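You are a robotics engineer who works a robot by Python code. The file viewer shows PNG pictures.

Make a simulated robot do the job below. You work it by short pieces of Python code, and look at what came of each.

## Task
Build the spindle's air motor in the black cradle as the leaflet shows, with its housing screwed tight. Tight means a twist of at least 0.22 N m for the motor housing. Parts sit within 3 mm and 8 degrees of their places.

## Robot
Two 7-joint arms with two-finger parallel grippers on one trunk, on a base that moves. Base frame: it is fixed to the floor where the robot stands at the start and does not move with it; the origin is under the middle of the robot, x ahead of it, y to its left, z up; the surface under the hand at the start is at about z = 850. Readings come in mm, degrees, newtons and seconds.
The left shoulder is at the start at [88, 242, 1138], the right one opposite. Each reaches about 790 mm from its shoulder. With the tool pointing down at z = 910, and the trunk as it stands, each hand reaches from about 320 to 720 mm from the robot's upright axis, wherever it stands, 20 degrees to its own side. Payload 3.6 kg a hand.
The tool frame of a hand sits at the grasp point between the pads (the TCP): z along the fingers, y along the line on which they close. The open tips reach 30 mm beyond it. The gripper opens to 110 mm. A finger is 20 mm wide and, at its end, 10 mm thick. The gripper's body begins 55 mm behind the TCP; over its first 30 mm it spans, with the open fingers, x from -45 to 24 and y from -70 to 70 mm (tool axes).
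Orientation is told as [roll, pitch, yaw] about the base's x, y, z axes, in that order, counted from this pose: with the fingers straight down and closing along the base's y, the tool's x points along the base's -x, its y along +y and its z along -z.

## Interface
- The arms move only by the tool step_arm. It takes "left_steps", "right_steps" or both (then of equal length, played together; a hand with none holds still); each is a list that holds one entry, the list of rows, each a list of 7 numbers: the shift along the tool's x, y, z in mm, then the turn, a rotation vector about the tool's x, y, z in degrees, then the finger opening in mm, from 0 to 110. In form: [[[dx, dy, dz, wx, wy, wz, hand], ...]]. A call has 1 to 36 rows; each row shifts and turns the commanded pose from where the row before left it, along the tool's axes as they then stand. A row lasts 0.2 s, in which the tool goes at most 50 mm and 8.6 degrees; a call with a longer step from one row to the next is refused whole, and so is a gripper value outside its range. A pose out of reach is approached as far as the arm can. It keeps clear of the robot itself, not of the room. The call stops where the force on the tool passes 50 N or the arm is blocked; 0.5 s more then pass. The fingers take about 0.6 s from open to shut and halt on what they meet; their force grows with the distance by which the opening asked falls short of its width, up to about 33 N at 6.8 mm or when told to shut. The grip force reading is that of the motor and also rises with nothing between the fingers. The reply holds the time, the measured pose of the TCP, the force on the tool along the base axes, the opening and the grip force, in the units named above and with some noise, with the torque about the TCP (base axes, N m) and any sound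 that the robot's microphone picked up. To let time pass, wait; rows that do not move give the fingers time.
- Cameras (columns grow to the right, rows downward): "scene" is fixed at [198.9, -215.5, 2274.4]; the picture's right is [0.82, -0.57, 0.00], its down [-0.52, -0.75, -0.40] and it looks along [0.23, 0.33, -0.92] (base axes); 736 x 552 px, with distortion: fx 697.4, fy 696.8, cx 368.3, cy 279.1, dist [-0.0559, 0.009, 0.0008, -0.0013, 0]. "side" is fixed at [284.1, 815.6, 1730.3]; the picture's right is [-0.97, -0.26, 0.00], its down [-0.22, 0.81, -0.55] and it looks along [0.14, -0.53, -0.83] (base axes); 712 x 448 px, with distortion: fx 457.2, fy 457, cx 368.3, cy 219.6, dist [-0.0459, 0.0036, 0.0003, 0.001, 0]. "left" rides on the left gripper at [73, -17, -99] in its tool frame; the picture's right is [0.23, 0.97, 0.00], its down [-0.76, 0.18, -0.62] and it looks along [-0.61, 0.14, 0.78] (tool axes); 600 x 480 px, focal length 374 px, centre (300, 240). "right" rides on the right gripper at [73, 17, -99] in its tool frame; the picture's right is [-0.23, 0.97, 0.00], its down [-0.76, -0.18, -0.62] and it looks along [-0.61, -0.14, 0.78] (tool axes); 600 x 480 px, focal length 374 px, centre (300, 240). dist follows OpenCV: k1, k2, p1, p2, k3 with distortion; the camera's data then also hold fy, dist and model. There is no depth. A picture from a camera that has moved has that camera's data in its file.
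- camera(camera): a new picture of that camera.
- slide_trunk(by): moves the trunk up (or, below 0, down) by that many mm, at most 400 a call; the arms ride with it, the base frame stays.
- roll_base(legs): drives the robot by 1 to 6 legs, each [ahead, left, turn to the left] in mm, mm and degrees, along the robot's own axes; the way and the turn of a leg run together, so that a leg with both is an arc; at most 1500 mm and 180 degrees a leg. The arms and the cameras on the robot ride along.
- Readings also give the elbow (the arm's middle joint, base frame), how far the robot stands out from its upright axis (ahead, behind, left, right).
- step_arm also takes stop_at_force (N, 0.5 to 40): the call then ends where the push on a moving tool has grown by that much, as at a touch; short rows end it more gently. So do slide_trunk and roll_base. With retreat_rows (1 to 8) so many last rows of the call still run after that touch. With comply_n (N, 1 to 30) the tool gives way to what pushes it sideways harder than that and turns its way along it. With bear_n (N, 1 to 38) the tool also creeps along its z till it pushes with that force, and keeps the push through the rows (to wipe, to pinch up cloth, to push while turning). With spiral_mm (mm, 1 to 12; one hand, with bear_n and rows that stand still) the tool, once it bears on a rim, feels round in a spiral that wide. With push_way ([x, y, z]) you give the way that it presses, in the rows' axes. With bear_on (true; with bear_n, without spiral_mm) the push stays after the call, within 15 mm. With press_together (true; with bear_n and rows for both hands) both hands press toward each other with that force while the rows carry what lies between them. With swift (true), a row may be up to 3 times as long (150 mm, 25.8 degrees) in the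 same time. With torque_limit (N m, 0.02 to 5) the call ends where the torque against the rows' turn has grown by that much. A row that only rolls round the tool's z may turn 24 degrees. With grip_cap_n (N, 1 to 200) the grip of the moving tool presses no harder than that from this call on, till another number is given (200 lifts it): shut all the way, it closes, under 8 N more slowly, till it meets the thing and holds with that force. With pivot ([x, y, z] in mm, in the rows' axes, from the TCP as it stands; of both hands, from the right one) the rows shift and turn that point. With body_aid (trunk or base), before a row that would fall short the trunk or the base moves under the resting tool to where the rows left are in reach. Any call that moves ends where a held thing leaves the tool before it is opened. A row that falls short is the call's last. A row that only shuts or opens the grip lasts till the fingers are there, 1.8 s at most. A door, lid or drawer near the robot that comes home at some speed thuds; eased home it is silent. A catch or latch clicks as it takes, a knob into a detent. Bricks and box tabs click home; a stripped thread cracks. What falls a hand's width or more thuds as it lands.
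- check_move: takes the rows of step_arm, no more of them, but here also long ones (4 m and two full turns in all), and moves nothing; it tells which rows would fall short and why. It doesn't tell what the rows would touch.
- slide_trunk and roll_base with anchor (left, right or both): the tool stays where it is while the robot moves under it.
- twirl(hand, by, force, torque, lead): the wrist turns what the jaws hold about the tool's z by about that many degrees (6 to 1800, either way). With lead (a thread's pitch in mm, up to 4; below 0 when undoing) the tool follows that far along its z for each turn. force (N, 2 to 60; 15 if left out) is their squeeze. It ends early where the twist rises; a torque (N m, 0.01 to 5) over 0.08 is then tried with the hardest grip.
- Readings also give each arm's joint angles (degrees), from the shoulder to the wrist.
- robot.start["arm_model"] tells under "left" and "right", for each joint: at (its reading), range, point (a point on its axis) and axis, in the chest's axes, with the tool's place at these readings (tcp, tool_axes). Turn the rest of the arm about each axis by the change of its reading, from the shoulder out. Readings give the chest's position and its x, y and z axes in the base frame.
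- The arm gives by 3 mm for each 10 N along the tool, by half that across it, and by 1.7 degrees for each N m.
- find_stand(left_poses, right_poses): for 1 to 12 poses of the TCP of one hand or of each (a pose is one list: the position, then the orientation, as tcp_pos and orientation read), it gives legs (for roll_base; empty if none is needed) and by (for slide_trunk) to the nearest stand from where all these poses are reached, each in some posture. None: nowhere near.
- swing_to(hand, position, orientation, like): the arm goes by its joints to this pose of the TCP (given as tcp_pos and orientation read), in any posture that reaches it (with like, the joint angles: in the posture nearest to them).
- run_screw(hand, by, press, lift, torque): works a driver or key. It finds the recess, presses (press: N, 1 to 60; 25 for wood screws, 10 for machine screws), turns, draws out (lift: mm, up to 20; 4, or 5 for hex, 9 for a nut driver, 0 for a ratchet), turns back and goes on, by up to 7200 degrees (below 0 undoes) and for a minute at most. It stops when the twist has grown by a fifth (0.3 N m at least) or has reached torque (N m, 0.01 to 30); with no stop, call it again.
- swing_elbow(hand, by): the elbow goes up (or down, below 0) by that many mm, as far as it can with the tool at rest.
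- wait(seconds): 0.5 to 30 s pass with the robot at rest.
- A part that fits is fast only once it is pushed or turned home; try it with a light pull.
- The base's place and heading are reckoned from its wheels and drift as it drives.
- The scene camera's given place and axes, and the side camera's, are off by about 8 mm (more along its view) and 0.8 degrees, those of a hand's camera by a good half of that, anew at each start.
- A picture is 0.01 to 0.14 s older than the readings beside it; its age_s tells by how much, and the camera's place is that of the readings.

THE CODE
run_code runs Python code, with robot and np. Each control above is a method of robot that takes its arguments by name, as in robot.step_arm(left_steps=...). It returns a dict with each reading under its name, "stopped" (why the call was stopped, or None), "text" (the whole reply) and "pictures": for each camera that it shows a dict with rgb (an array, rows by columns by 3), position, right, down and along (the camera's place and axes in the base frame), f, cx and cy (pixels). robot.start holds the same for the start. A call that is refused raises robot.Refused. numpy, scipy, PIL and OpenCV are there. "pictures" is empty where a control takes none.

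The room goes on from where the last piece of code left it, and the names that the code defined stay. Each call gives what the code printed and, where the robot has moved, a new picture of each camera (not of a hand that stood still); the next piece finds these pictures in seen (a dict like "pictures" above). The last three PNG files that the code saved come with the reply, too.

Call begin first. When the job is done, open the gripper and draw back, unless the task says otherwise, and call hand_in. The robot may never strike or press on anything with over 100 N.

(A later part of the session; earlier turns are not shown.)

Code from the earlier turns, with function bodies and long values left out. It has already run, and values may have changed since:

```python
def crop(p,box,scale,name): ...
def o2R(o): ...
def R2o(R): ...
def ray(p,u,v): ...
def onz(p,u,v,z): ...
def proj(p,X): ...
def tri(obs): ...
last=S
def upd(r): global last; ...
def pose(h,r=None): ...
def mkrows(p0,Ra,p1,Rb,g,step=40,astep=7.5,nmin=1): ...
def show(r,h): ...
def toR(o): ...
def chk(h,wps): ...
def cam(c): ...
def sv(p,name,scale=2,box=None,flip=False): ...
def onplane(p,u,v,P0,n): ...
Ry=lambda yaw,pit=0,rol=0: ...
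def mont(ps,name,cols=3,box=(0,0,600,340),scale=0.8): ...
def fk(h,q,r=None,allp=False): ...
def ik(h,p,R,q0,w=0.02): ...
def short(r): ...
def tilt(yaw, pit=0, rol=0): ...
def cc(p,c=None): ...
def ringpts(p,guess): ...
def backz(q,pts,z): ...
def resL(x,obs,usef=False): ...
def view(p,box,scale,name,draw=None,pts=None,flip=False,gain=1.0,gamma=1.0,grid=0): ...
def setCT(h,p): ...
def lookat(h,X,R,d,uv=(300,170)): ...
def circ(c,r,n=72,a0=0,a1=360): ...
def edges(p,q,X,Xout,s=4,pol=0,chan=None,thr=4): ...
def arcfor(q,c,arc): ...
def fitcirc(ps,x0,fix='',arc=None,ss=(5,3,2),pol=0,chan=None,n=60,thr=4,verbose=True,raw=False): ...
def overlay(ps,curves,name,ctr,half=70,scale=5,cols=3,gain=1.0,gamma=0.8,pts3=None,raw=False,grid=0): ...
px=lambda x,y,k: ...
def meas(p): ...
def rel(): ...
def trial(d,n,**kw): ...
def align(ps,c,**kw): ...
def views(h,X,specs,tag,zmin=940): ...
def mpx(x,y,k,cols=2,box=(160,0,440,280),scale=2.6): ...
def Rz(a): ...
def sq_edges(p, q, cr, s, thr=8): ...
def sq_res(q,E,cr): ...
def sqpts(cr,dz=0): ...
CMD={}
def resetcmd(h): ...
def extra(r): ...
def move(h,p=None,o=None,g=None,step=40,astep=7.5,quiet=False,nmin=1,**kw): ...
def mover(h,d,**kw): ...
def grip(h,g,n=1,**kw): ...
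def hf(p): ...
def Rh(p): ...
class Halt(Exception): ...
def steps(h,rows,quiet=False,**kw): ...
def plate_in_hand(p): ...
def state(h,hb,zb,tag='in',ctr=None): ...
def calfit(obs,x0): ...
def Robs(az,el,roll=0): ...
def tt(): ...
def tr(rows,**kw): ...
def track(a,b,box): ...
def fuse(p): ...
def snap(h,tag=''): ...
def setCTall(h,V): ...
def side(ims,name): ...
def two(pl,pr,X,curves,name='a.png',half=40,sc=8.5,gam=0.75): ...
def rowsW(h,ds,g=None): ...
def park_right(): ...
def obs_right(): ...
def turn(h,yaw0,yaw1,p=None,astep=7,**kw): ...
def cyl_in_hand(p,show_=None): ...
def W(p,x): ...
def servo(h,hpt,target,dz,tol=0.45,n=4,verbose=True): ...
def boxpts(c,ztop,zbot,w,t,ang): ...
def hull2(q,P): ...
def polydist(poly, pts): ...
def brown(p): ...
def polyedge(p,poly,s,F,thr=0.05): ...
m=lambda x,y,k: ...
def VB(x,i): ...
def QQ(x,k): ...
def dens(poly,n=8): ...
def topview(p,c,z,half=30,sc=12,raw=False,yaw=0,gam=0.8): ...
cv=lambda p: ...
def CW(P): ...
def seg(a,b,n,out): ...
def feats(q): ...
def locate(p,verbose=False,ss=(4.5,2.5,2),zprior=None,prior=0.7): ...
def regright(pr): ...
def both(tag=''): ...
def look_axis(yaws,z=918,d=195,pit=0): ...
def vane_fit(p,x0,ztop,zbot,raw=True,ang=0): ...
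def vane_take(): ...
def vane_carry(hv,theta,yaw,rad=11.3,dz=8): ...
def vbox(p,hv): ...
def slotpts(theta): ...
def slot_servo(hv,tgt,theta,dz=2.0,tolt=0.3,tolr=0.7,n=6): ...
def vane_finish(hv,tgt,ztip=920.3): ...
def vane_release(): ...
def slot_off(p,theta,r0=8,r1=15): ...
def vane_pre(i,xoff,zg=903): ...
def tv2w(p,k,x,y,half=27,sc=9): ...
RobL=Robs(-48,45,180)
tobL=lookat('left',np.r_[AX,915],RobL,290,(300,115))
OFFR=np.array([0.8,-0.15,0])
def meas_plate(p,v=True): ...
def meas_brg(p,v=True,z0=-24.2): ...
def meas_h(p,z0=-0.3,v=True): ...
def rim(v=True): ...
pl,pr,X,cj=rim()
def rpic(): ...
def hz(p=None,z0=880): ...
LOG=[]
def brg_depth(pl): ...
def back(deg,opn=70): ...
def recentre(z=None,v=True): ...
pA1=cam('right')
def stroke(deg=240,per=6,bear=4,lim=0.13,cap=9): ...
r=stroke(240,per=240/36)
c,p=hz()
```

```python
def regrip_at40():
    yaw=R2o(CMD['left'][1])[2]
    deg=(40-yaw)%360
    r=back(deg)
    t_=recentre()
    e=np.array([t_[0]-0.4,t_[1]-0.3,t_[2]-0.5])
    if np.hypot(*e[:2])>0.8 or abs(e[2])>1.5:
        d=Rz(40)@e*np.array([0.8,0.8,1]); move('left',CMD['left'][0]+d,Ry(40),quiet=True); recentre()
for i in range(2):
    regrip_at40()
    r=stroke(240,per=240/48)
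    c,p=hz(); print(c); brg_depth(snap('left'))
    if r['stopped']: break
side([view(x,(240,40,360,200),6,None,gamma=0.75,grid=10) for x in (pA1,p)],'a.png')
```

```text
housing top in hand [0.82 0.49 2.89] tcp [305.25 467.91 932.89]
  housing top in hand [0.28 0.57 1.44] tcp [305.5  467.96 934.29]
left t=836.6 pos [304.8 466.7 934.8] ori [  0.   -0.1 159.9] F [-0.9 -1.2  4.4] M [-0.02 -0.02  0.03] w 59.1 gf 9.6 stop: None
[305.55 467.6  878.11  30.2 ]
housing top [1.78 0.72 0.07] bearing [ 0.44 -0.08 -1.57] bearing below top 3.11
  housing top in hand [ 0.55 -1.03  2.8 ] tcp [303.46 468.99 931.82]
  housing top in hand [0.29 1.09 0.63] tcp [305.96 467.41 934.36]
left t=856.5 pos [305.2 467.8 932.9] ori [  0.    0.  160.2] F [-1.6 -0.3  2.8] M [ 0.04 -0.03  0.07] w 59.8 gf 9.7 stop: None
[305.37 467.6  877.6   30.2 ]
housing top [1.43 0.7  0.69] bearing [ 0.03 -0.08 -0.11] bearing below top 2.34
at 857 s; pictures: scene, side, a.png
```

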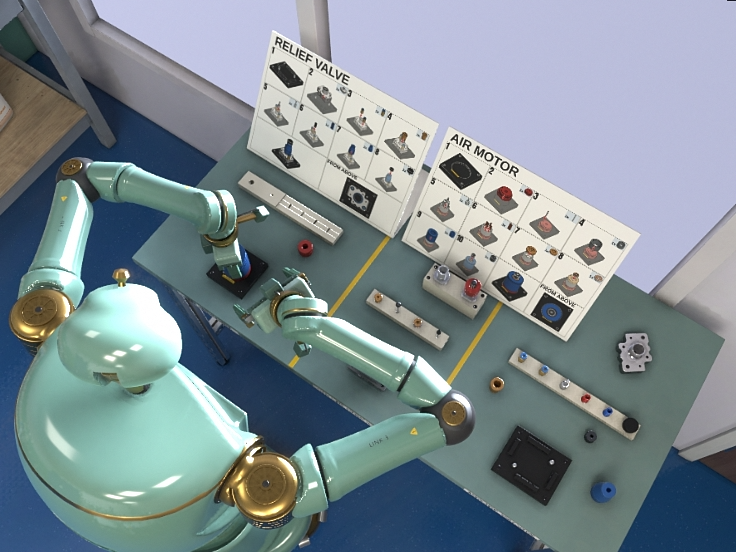

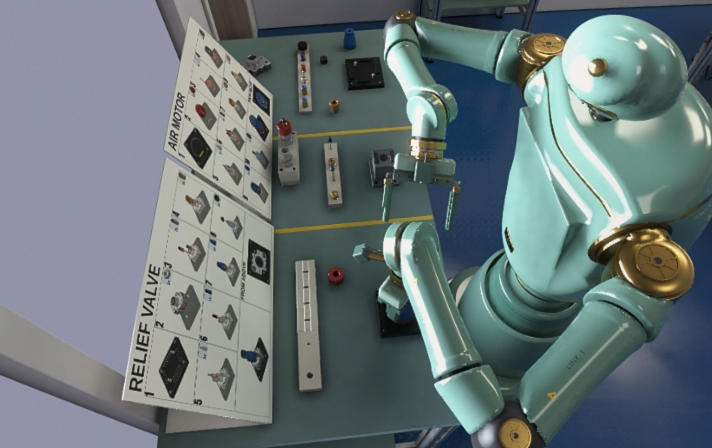

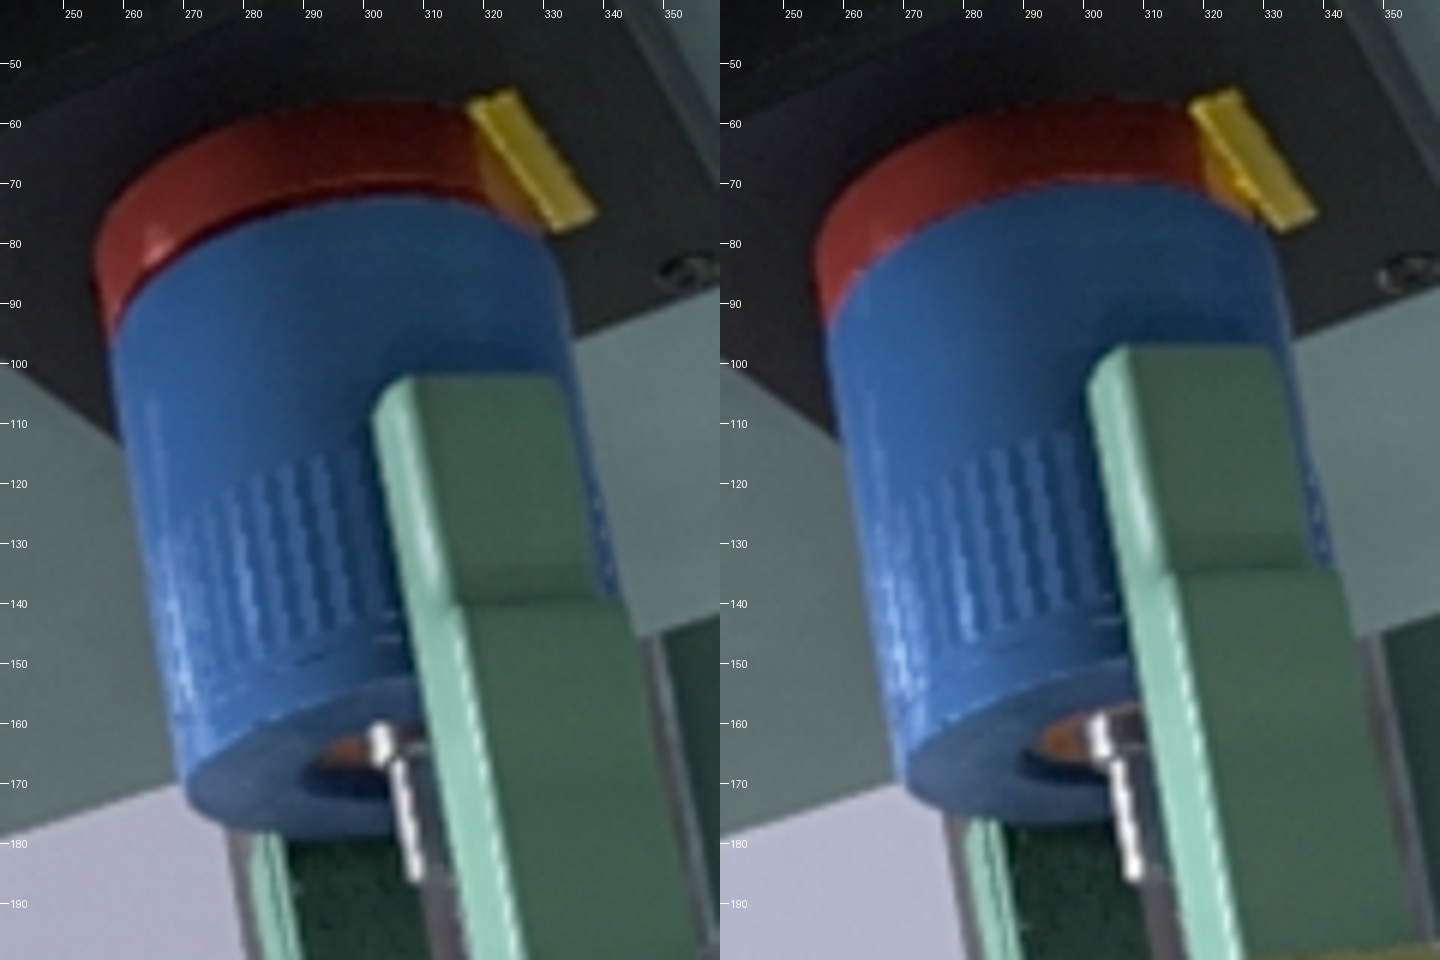

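```python
regrip_at40()
r=stroke(240,per=240/72)
c,p=hz(); print(c); brg_depth(snap('left'))
side([view(x,(240,40,360,200),6,None,gamma=0.75,grid=10) for x in (pA1,p)],'a.png')
print(r['text'])
```

```text
housing top in hand [0.28 1.03 3.46] tcp [305.42 467.05 930.97]
  housing top in hand [0.99 0.55 0.85] tcp [305.07 467.31 933.07]
left t=872.3 pos [304.7 468.2 934.2] ori [  0.    0.  -63.2] F [-0.3 -0.7  1.9] M [-0.01 -0.03 -0.09] w 58.9 gf 9.5 stop: stopped in row 32 (left hand): the torque grew by the amount asked; the commanded pose is now the measured one
   >> stopped in row 32 (left hand): the torque grew by the amount asked; the commanded pose is now the measured one
left t=872.3 pos [304.7 468.2 934.2] ori [  0.    0.  -63.2] F [-0.3 -0.7  1.9] M [-0.01 -0.03 -0.09] w 58.9 gf 9.5 stop: stopped in row 32 (left hand): the torque grew by the amount asked; the commanded pose is now the measured one
   >> stopped in row 32 (left hand): the torque grew by the amount asked; the commanded pose is now the measured one
[305.51 467.6  877.43  30.2 ]
housing top [ 1.63  0.62 -0.44] bearing [-0.81  0.28  0.02] bearing below top 2.23
time_s: 872.3
left_tcp_pos: [304.7, 468.2, 934.2]
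left_orientation: [0.0, 0.0, -63.2]
left_wrist_force: [-0.3, -0.7, 1.9]
left_moment: [-0.01, -0.03, -0.09]
left_gripper_width: 58.9
left_grip_force: 9.5
left_joint angles: [111.0, 40.6, -102.3, 120.6, 122.9, -97.4, 23.6]
left_elbow: [131.4, 690.7, 1167.2]
right_tcp_pos: [315.7, 317.8, 1011.2]
right_orientation: [0.5, -45.1, 96.5]
right_wrist_force: [-0.2, 0.5, -0.2]
right_moment: [0.03, -0.01, 0.0]
right_gripper_width: 109.8
right_grip_force: 0.1
right_joint angles: [95.4, 37.6, -80.6, 135.1, 90.1, -65.6, 44.7]
right_elbow: [445.6, -81.2, 1109.9]
left joints allow a turn about the tool's z of: [230.0, -170.0]
trunk travel left (down, up): [-248.0, 515.0]
robot x, y, heading: [-36.4, 170.9, 21.7]
stands out: [485.0, 300.0, 490.0, 474.0]
chest position: [29.9, 196.6, 1134.8]
chest axes: [[0.9107, 0.3621, -0.1987], [-0.3694, 0.9293, 0.0], [0.1846, 0.0734, 0.9801]]
stopped in row 32 (left hand): the torque grew by the amount asked; the commanded pose is now the measured one
at 873 s; pictures: scene, left, side, a.png
```

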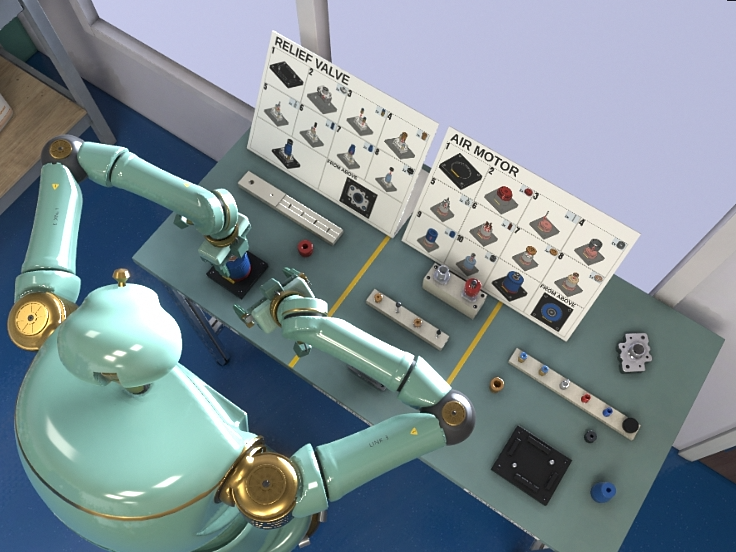

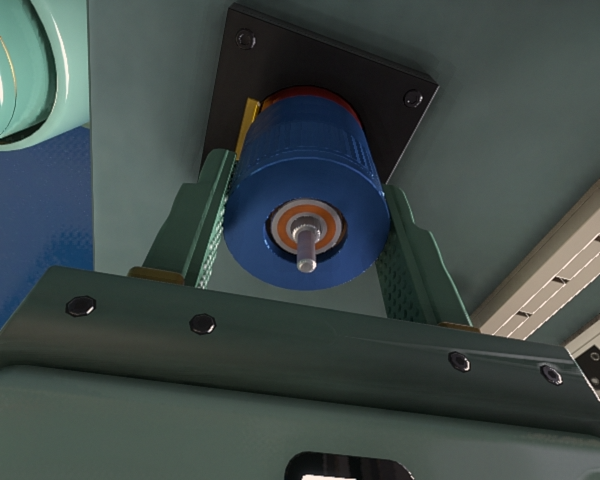

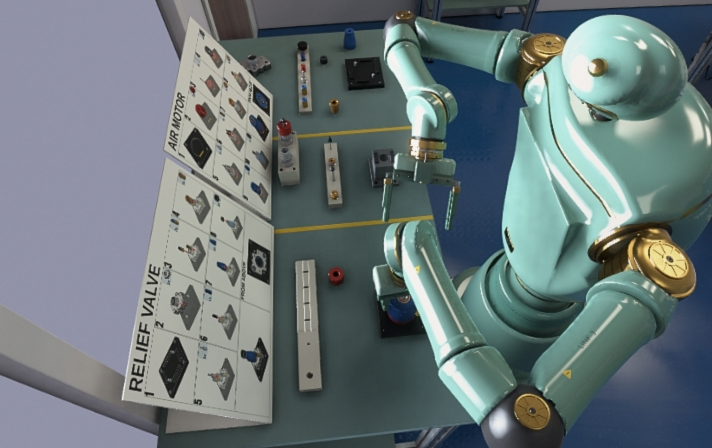

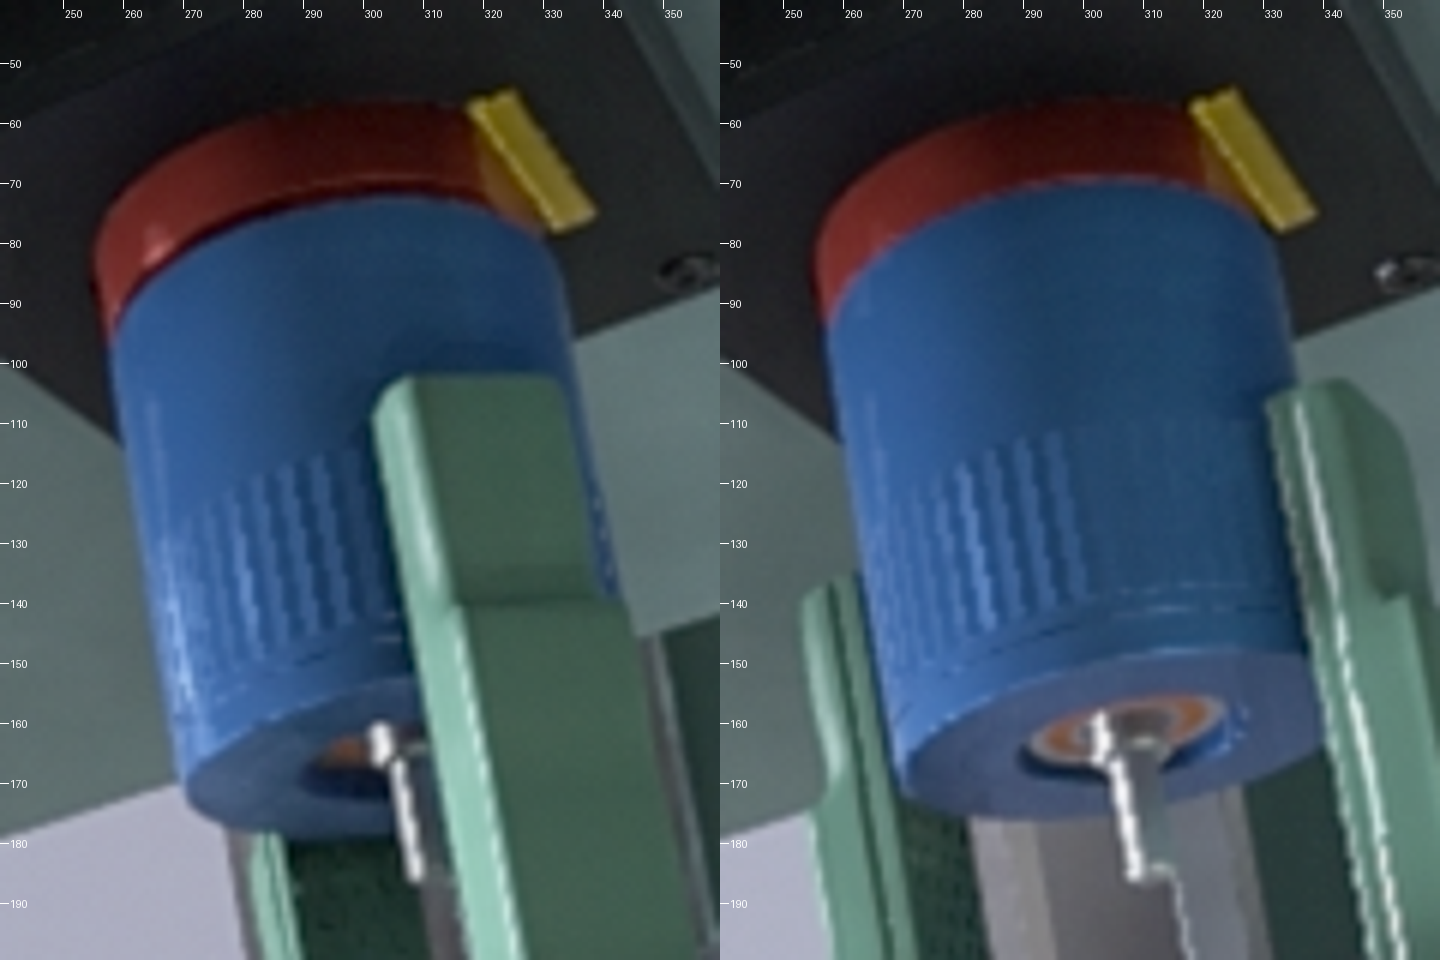

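```python
def Mz(n=3):
    ms=[]
    for _ in range(n):
        r=steps('left',[[0,0,0,0,0,0,0.]],quiet=True); ms.append(r['left_moment'][2])
    return float(np.mean(ms)),r
m0,r=Mz(4); print('start',round(m0,3),r['left_orientation'],r['left_wrist_force'])
tot=0
for i in range(24):
    r=steps('left',[[0,0,0,0,0,0.5,0.]],quiet=True); tot+=0.5
    m=r['left_moment'][2]
    if m>0.15: m2,r2=Mz(2); m=(m+2*m2)/3
    print(tot,round(m,3),r['left_orientation'][2],r['stopped'],[l for l in r['text'].split('\n') if 'heard' in l])
    if m>=0.30 or r['stopped']: break
```

```text
start -0.06 [0.0, 0.1, -63.1] [-1.8, -1.0, 0.9]
0.5 0.02 -63.7 None []
1.0 -0.04 -63.7 None []
1.5 0.137 -64.3 None []
2.0 0.157 -64.3 None []
2.5 0.15 -64.9 None []
3.0 0.11 -65.8 None []
3.5 0.1 -66.0 None []
4.0 0.15 -66.9 None []
4.5 0.11 -67.0 None []
5.0 0.173 -67.8 None []
5.5 0.16 -68.0 None []
6.0 0.19 -68.7 None []
6.5 0.197 -68.9 None []
7.0 0.2 -69.5 None []
7.5 0.157 -70.3 None []
8.0 0.193 -70.4 None []
8.5 0.203 -71.1 None []
9.0 0.193 -71.7 None []
9.5 0.187 -71.8 None []
10.0 0.23 -72.4 None []
10.5 0.223 -73.0 None []
11.0 0.253 -73.7 None []
11.5 0.14 -74.2 None []
12.0 0.247 -74.5 None []
at 894 s; pictures: scene, left, side
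```

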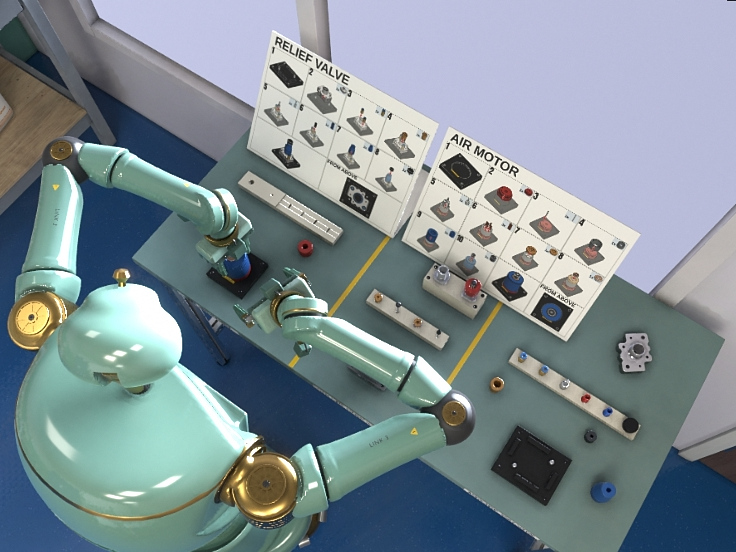

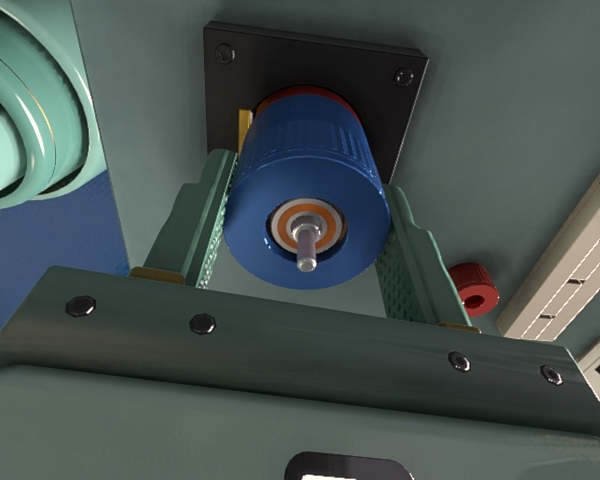

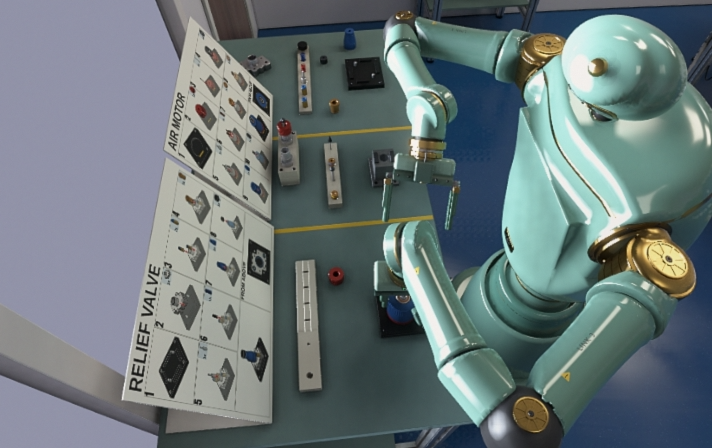

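```python
r=steps('left',[[0,0,0,0,0,0,0.]],quiet=True,grip_cap_n=14)
for i in range(14):
    r=steps('left',[[0,0,0,0,0,1.0,0.]],quiet=True); tot+=1
    m2,r2=Mz(3); m=(r['left_moment'][2]+3*m2)/4
    print(tot,round(m,3),r['left_orientation'][2],r2['left_wrist_force'],r['stopped'],[l for l in (r['text']+r2['text']).split('\n') if 'heard' in l])
    if m>=0.315 or r['stopped']: break
m,r=Mz(6); print('held twist',round(m,3))
```

```text
13.0 0.28 -75.5 [-2.2, -0.8, 0.9] None []
14.0 0.292 -76.4 [-2.0, -1.1, 1.9] None []
15.0 0.288 -77.5 [0.9, -2.9, 0.4] None []
16.0 0.333 -78.4 [-1.2, -1.4, 1.7] None []
held twist 0.313
at 902 s; pictures: scene, left, side
```

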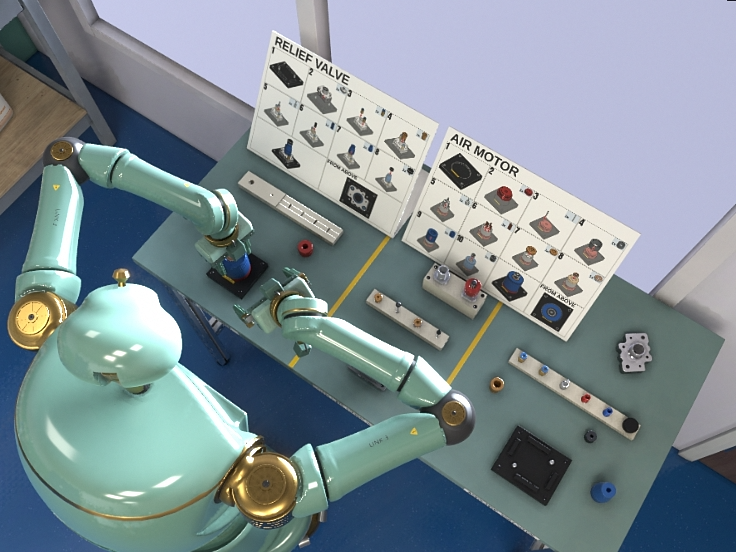

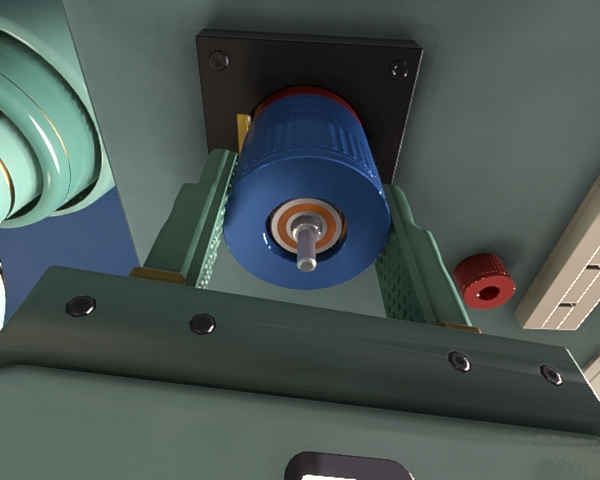

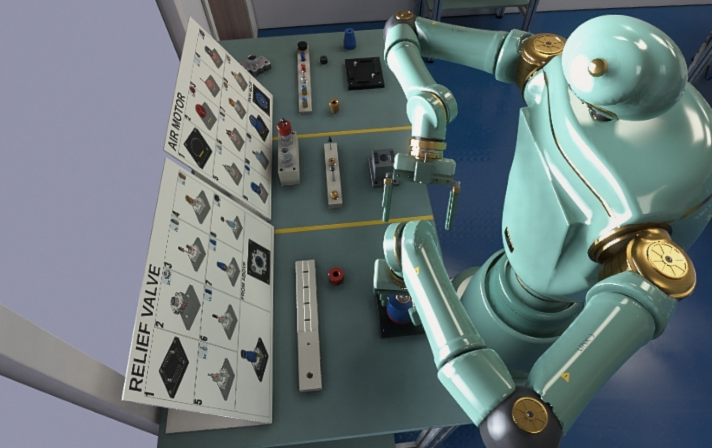

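```python
r=steps('left',[[0,0,0,0,0,0,74.]]*2,grip_cap_n=200)
ms=[steps('left',[[0,0,0,0,0,0,74.]],quiet=True)['left_moment'][2] for _ in range(6)]; print('zero',np.mean(ms))
r=mover('left',[0,0,62],step=10)
pl,pr=both(); pr=regright(pr)
HT=fitcirc([pl,pr],[305.4,467.8,935,30.1],ss=(4,2.5,2))
BS=fitcirc([pl,pr],[305.4,467.9,933.3,10.5],fix='r',ss=(3,2,1.5),chan=(1,0,-1),pol=-1,arc=('near',120))
two(pl,pr,HT[:3]-[0,0,20],[circ(HT,HT[3]),circ(BS,10.5),circ([305.5,468.0,953.4],3.2,16)],half=90,sc=4.4)
```

```text
left t=902.3 pos [307.5 467.7 933.9] ori [ -0.1   0.  -79.1] F [-0.2 -0.4  0.3] M [ 0.02 -0.02  0.01] w 74.5 gf 0.1 stop: None
zero -0.005
left t=906.0 pos [306.  466.9 995.7] ori [ -0.1   0.  -79.1] F [-0.6  0.9 -0.5] M [-0.03  0.   -0.01] w 74.5 gf 0.1 stop: None
locate off [-0.69 -0.07  0.78] {'s0': 36, 's2': 36, 's3': 5}
circle [305.64 467.35 935.86  29.86] n [57, 57] mad 0.27
circle [305.68 467.65 933.76  10.5 ] n [60, 56] mad 0.10
at 906 s; pictures: scene, left, side, a.png
```

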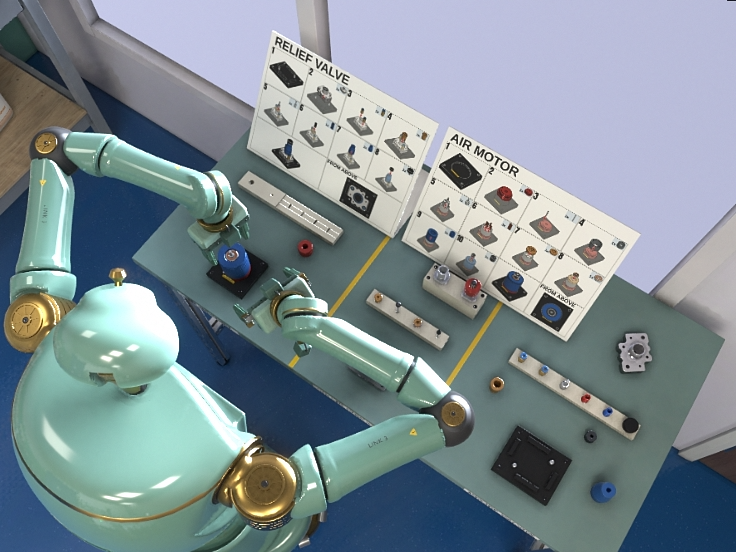

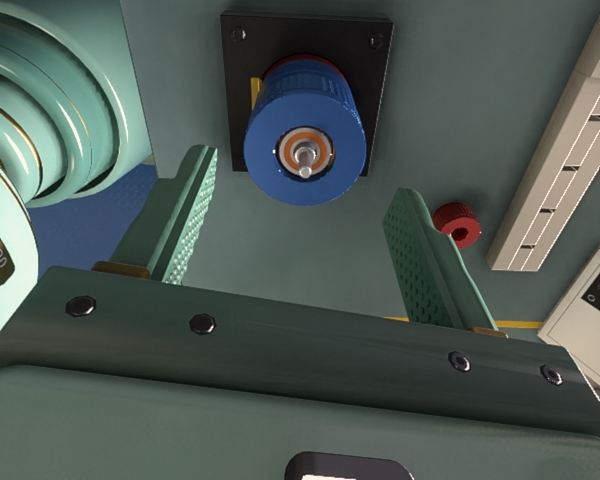

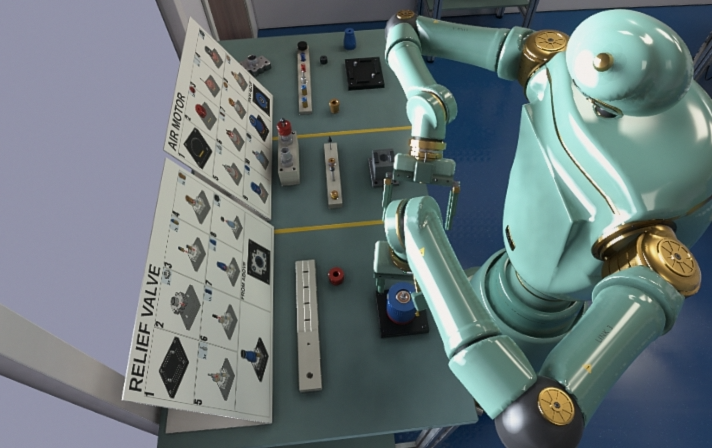

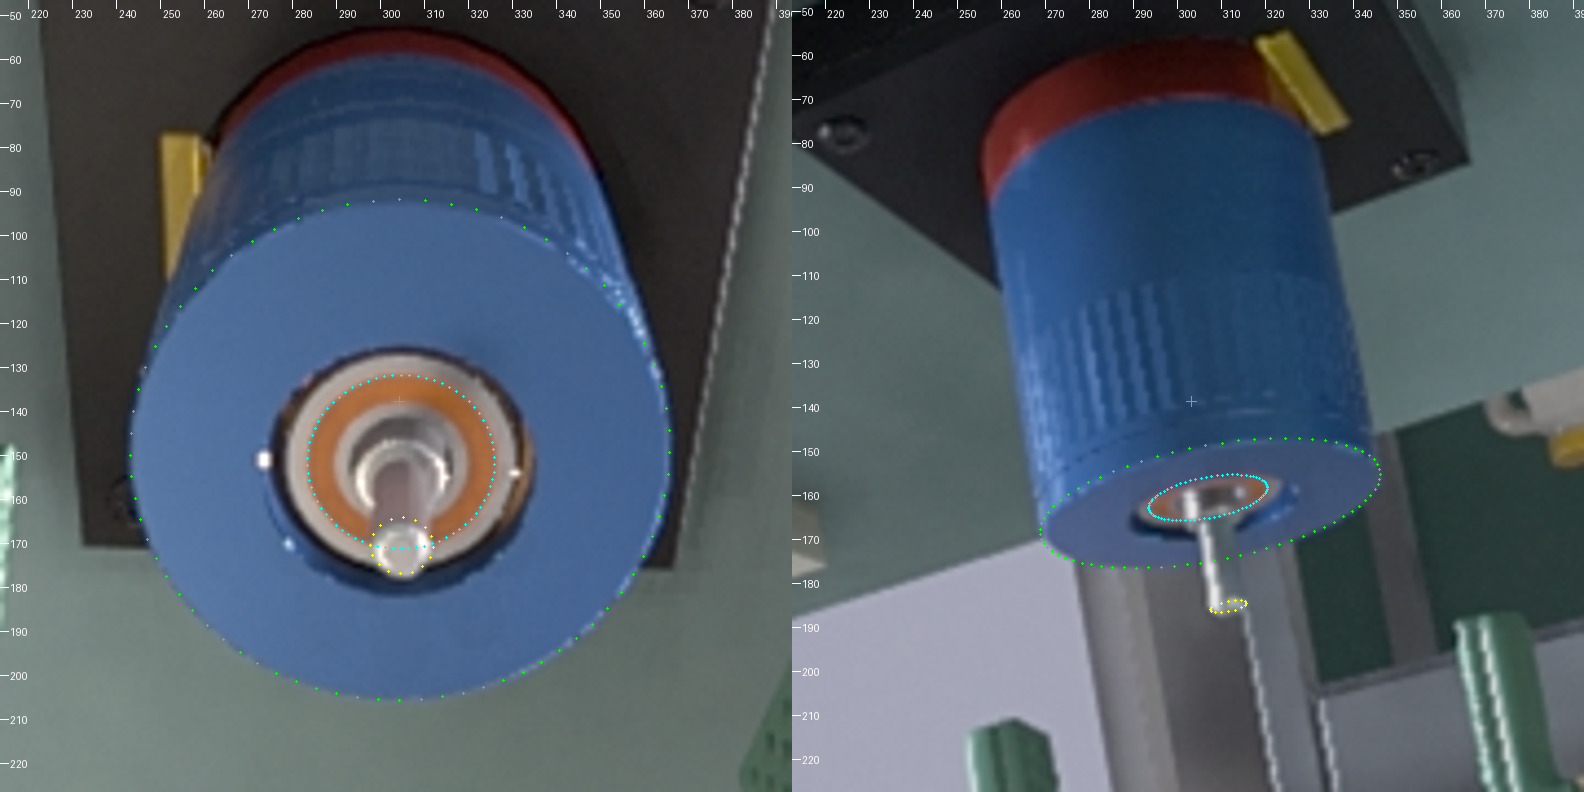

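```python
r=move('left',[270,540,1050],Ry(-40),g=110,quiet=True)
r=move('left',tobL,RobL,step=25,quiet=True); show(r,'left')
park_right(); show(last,'right')
for yaw in (-20,20,60):
    print(yaw); chk('right',[([713,-243,1000],Ry(yaw)),([713,-243,886],Ry(yaw))])
print(robot.find_stand(right_poses=[[713,-243,886,0,0,20],[713,-243,960,0,0,20]])['text'])
```

```text
left t=910.1 pos [ 217.   562.2 1018.7] ori [  0.2 -45.2 -48.4] F [-0.2  0.3 -0.1] M [0.   0.02 0.  ] w 109.8 gf 0.0 stop: None
right t=913.1 pos [ 478.6  -28.6 1079.5] ori [ 0.2 -0.3 96.9] F [ 0.1  0.4 -0.3] M [0.01 0.01 0.  ] w 109.8 gf 0.0 stop: None
-20
right hand would fall short: row 6, 7, 8 (row 6: the arm is stretched; short by 20.0 mm and 6.0 degrees; the last pose is in reach with the trunk moved by -100.0 mm; with body_aid the robot looks for a place from which the rows are in reach)
20
right hand would fall short: row 4, 5, 6 (row 4: the arm is stretched; short by 21.0 mm and 5.0 degrees; the last pose is in reach with the trunk moved by -100.0 mm; with body_aid the robot looks for a place from which the rows are in reach)
60
right hand would fall short: row 4, 5, 6 (row 4: the arm is stretched; short by 21.0 mm and 2.0 degrees; the last pose is in reach with the trunk moved by -100.0 mm; with body_aid the robot looks for a place from which the rows are in reach)
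legs: [[75.0, -150.0, 0.0]]
by: 0.0
at 913 s; pictures: scene, right, left, side
```

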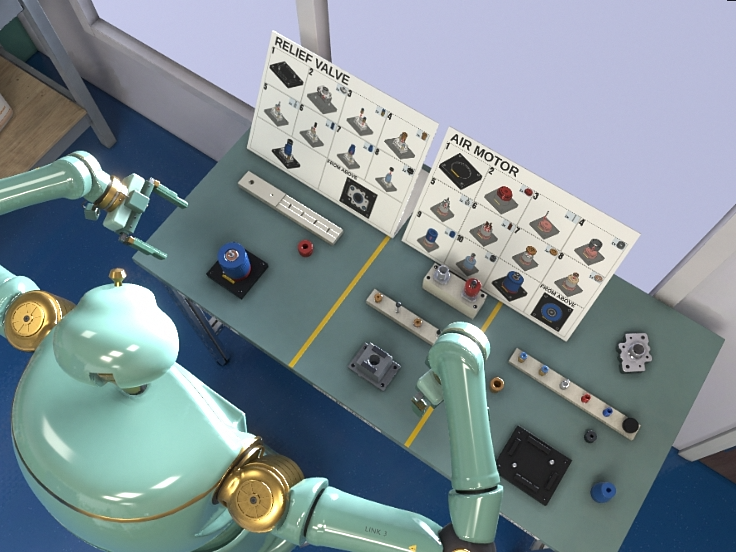

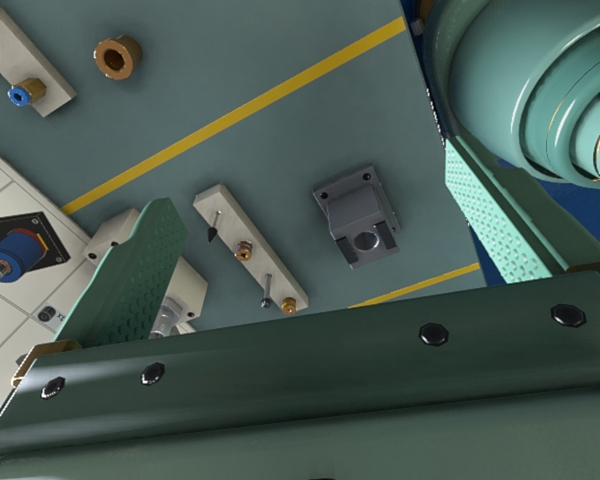

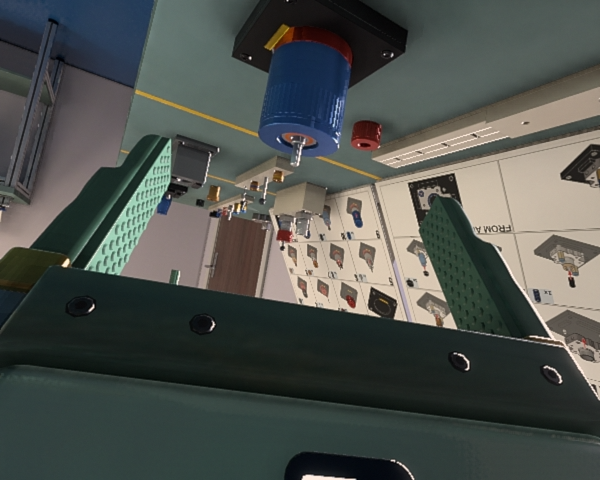

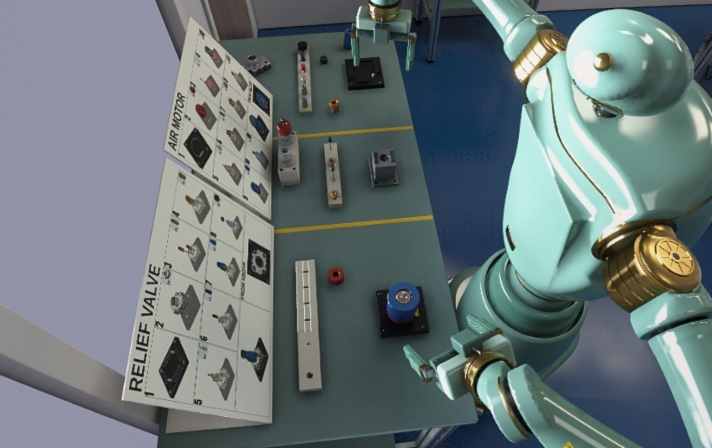

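```python
r=mover('left',[0,0,55],quiet=True)
r=move('right',[480,-30,1080],Ry(40),g=50,quiet=True)
r=upd(robot.roll_base(legs=[[0,-140,0]])); resetcmd('left'); resetcmd('right')
extra(r); print([l for l in r['text'].split('\n') if l.startswith('robot x')]); show(r,'left'); show(r,'right')
chk('right',[([713,-243,1000],Ry(20)),([713,-243,886],Ry(20))]);
```

```text
['robot x, y, heading: [18.0, 40.4, 21.9]']
left t=917.4 pos [ 268.4  433.2 1070.9] ori [  0.2 -45.1 -48.3] F [ 0.7  0.5 -0.9] M [-0.03 -0.02  0.  ] w 109.8 gf 0.1 stop: None
right t=917.4 pos [ 532.5 -157.2 1078.5] ori [-0.1  0.2 40.1] F [0.3 0.3 1. ] M [0.   0.   0.02] w 50.3 gf 0.1 stop: None
every row is in reach
at 917 s; pictures: scene, right, left, side
```

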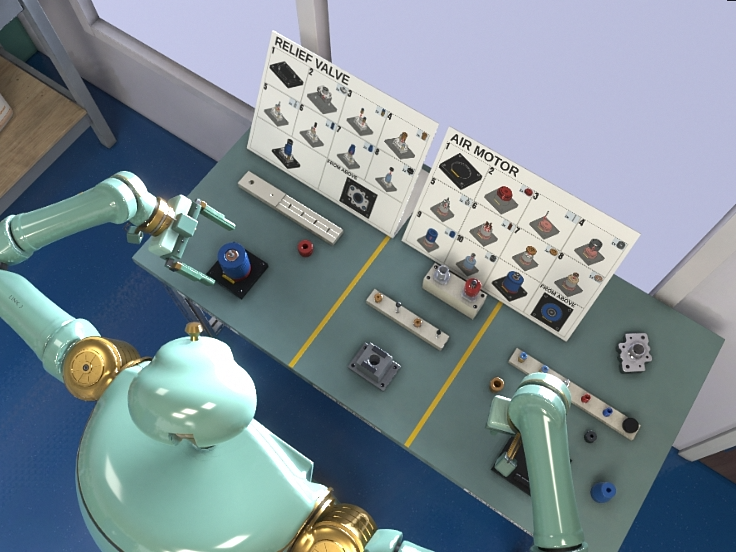

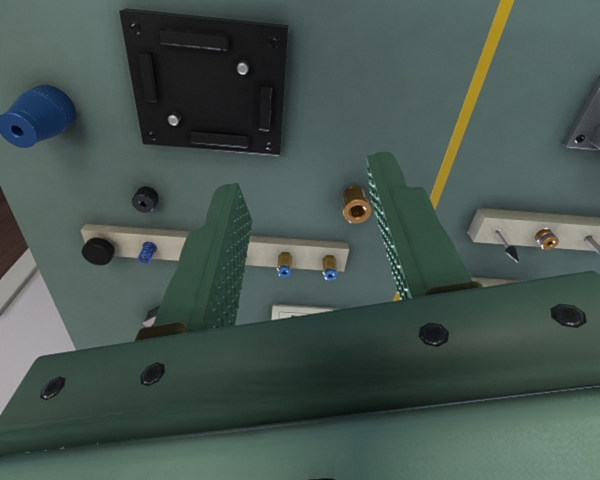

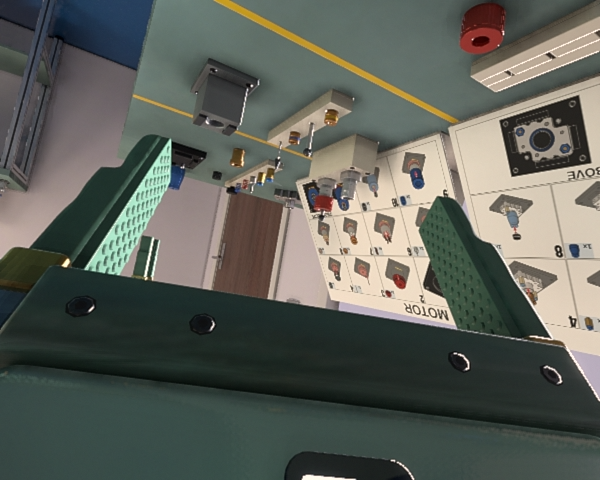

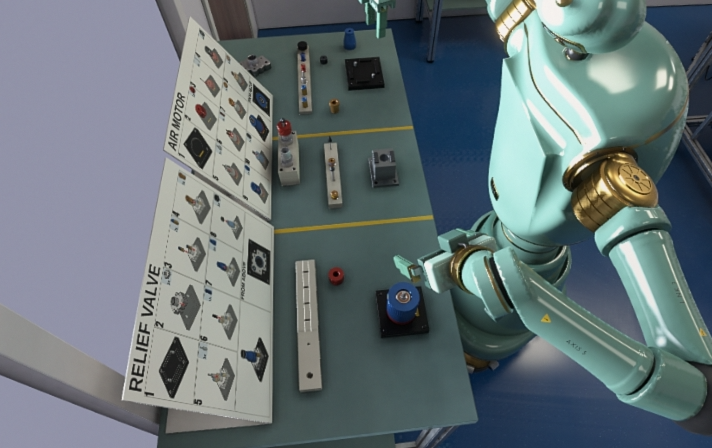

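```python
p=snap('right'); G0=onz(cc(p),145,200,868); print(G0)
pg=views('right',G0,[(Ry(20),215,(300,150)),(Ry(100),215,(300,150))],'pinion',zmin=950)
mont(pg,'b.png',cols=2,scale=1.2)
overlay(pg,[],'a.png',G0,half=40,scale=10,gamma=0.5,grid=10)
```

```text
[ 708.07 -244.87  868.  ]
right t=923.3 pos [ 704.  -256.6  960.6] ori [ -0.1  -0.2 100. ] F [ 0.4 -0.3 -0.3] M [0.   0.03 0.02] w 50.3 gf 0.1 stop: None
[99.1, 66.6, -85.4, 69.4, 125.4, -113.0, -38.3]
at 923 s; pictures: scene, right, side, b.png, a.png
```

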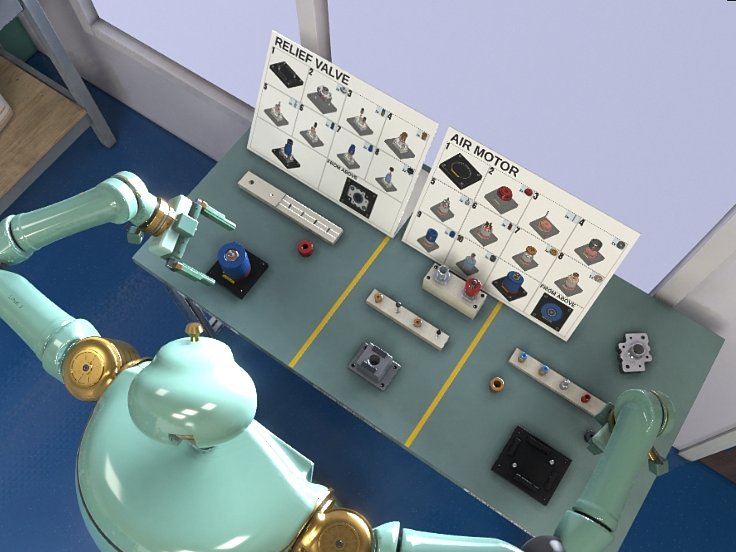

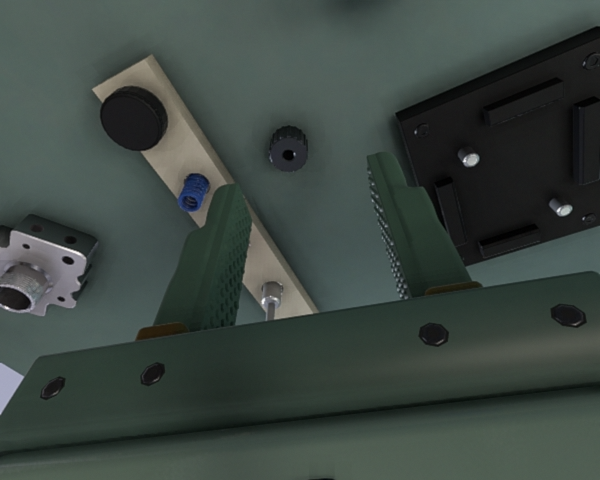

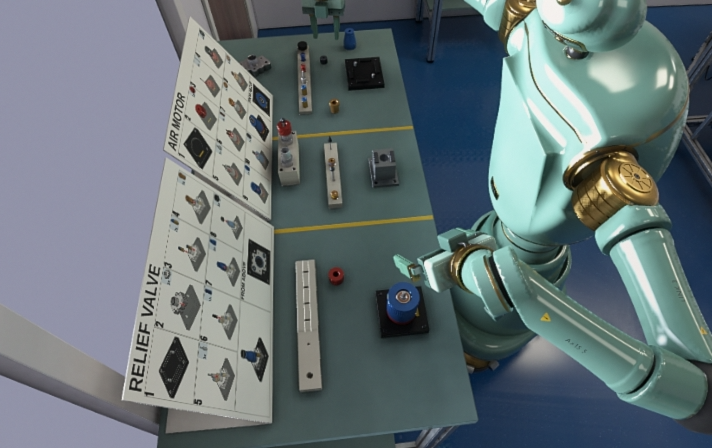

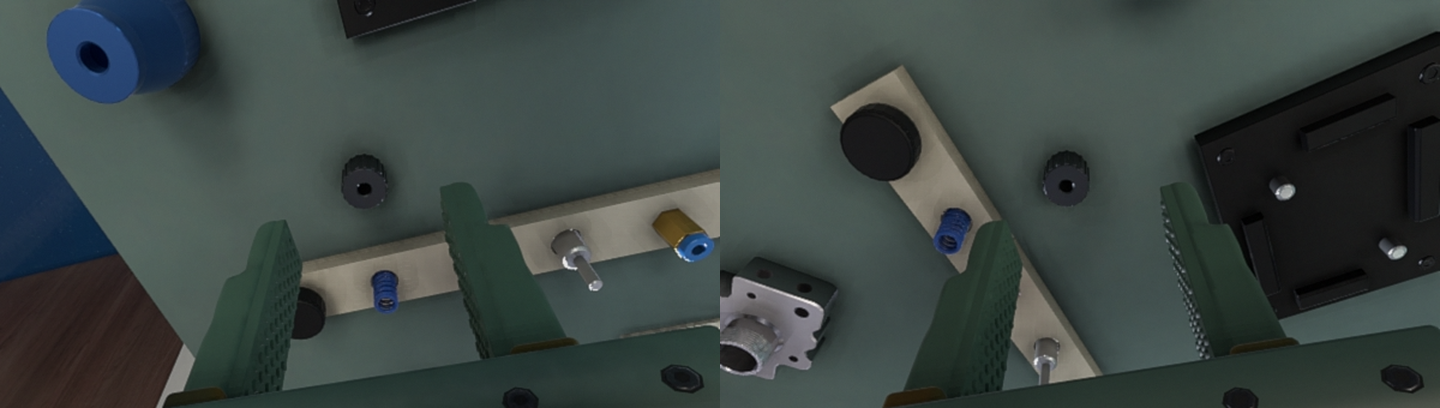

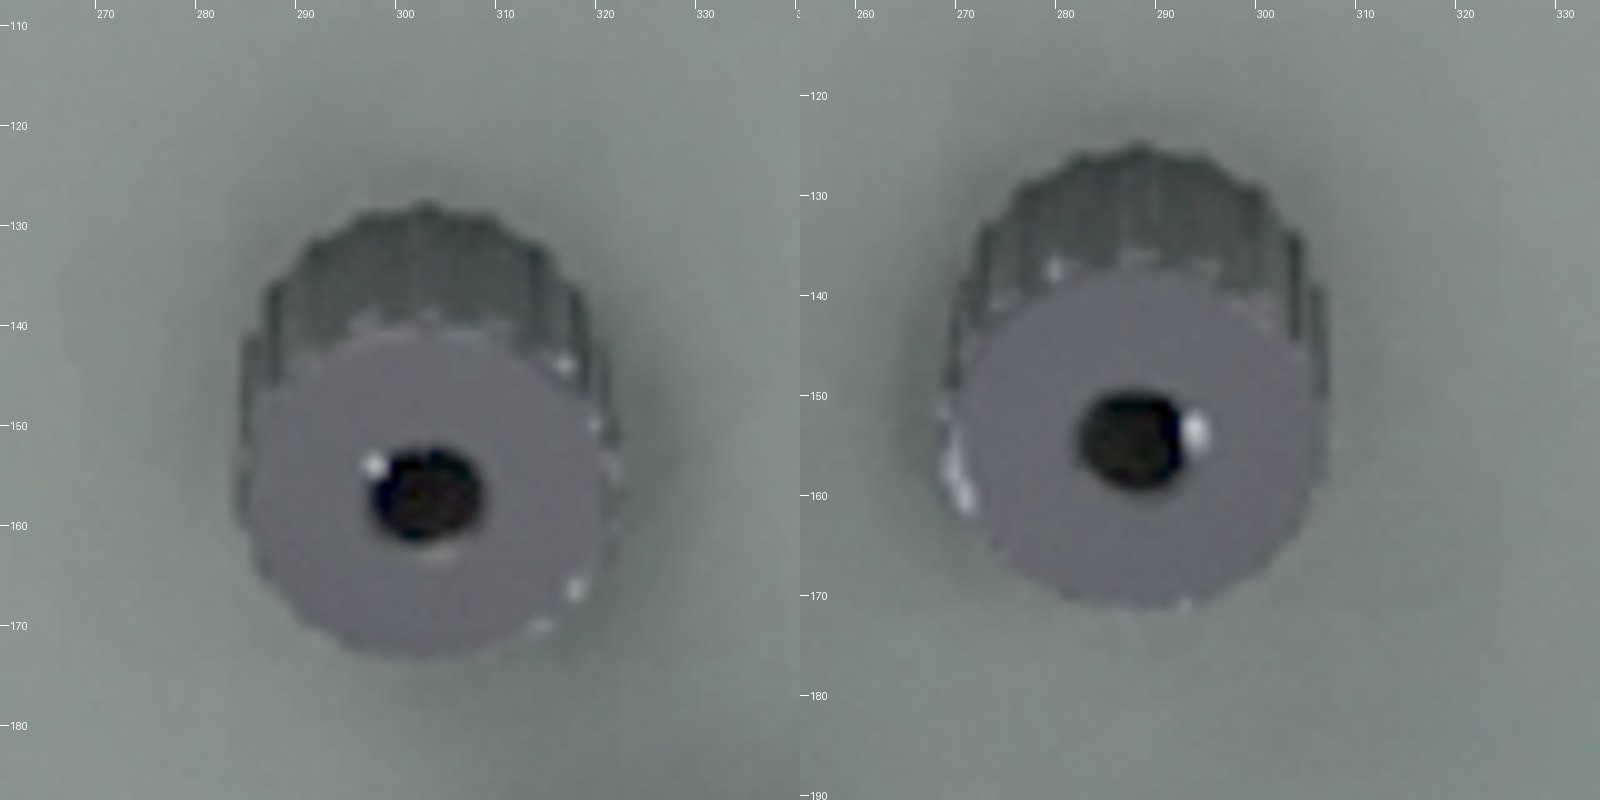

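```python
G1,res=tri([(cc(pg[0]),303.1,157.0),(cc(pg[1]),288.1,154.5)]); print(G1,res)
GO=fitcirc(pg,[*G1,10.6],ss=(3,2),chan=(0,-1,1),pol=-1,thr=2)
GB=fitcirc(pg,[GO[0],GO[1],850.5,11],fix='xyr',ss=(3,2),arc=('near',55))
YG=25
tG=np.r_[G1[:2],0]-Rz(YG)@np.r_[OFFR[:2],0]
r=move('right',[tG[0],tG[1],960],Ry(YG),g=40,quiet=True)
r=move('right',[tG[0],tG[1],908],step=12)
p=snap('right'); q=hf(p)
c=fitcirc([q],[0.8,-0.15,G1[2]-p['tcp'][2],GO[3]],fix='zr',raw=True,ss=(6,3,2),chan=(0,-1,1),pol=-1,thr=2)
ci=fitcirc([q],[*c[:3],3.3],fix='z',raw=True,ss=(3,2),pol=1,n=30)
overlay([q],[circ(c,c[3]),circ(ci,ci[3],20)],'a.png',c,half=60,scale=7,raw=True,gamma=0.55)
```

```text
[ 712.51 -243.57  869.28] [0.12, 0.12]
circle [ 712.86 -243.28  868.56   10.6 ] n [37, 41] mad 0.16
circle [ 712.86 -243.28  853.66   11.  ] n [60, 60] mad 0.14
right t=927.2 pos [ 712.4 -245.2  906.7] ori [-0.1 -0.1 25. ] F [ 0.4  0.3 -1. ] M [0.01 0.02 0.02] w 40.3 gf 0.1 stop: None
circle [  1.14   0.81 -37.95  10.6 ] n [34] mad 0.12
circle [  1.43   0.82 -37.95   3.1 ] n [30] mad 0.09
at 928 s; pictures: scene, right, side, a.png
```

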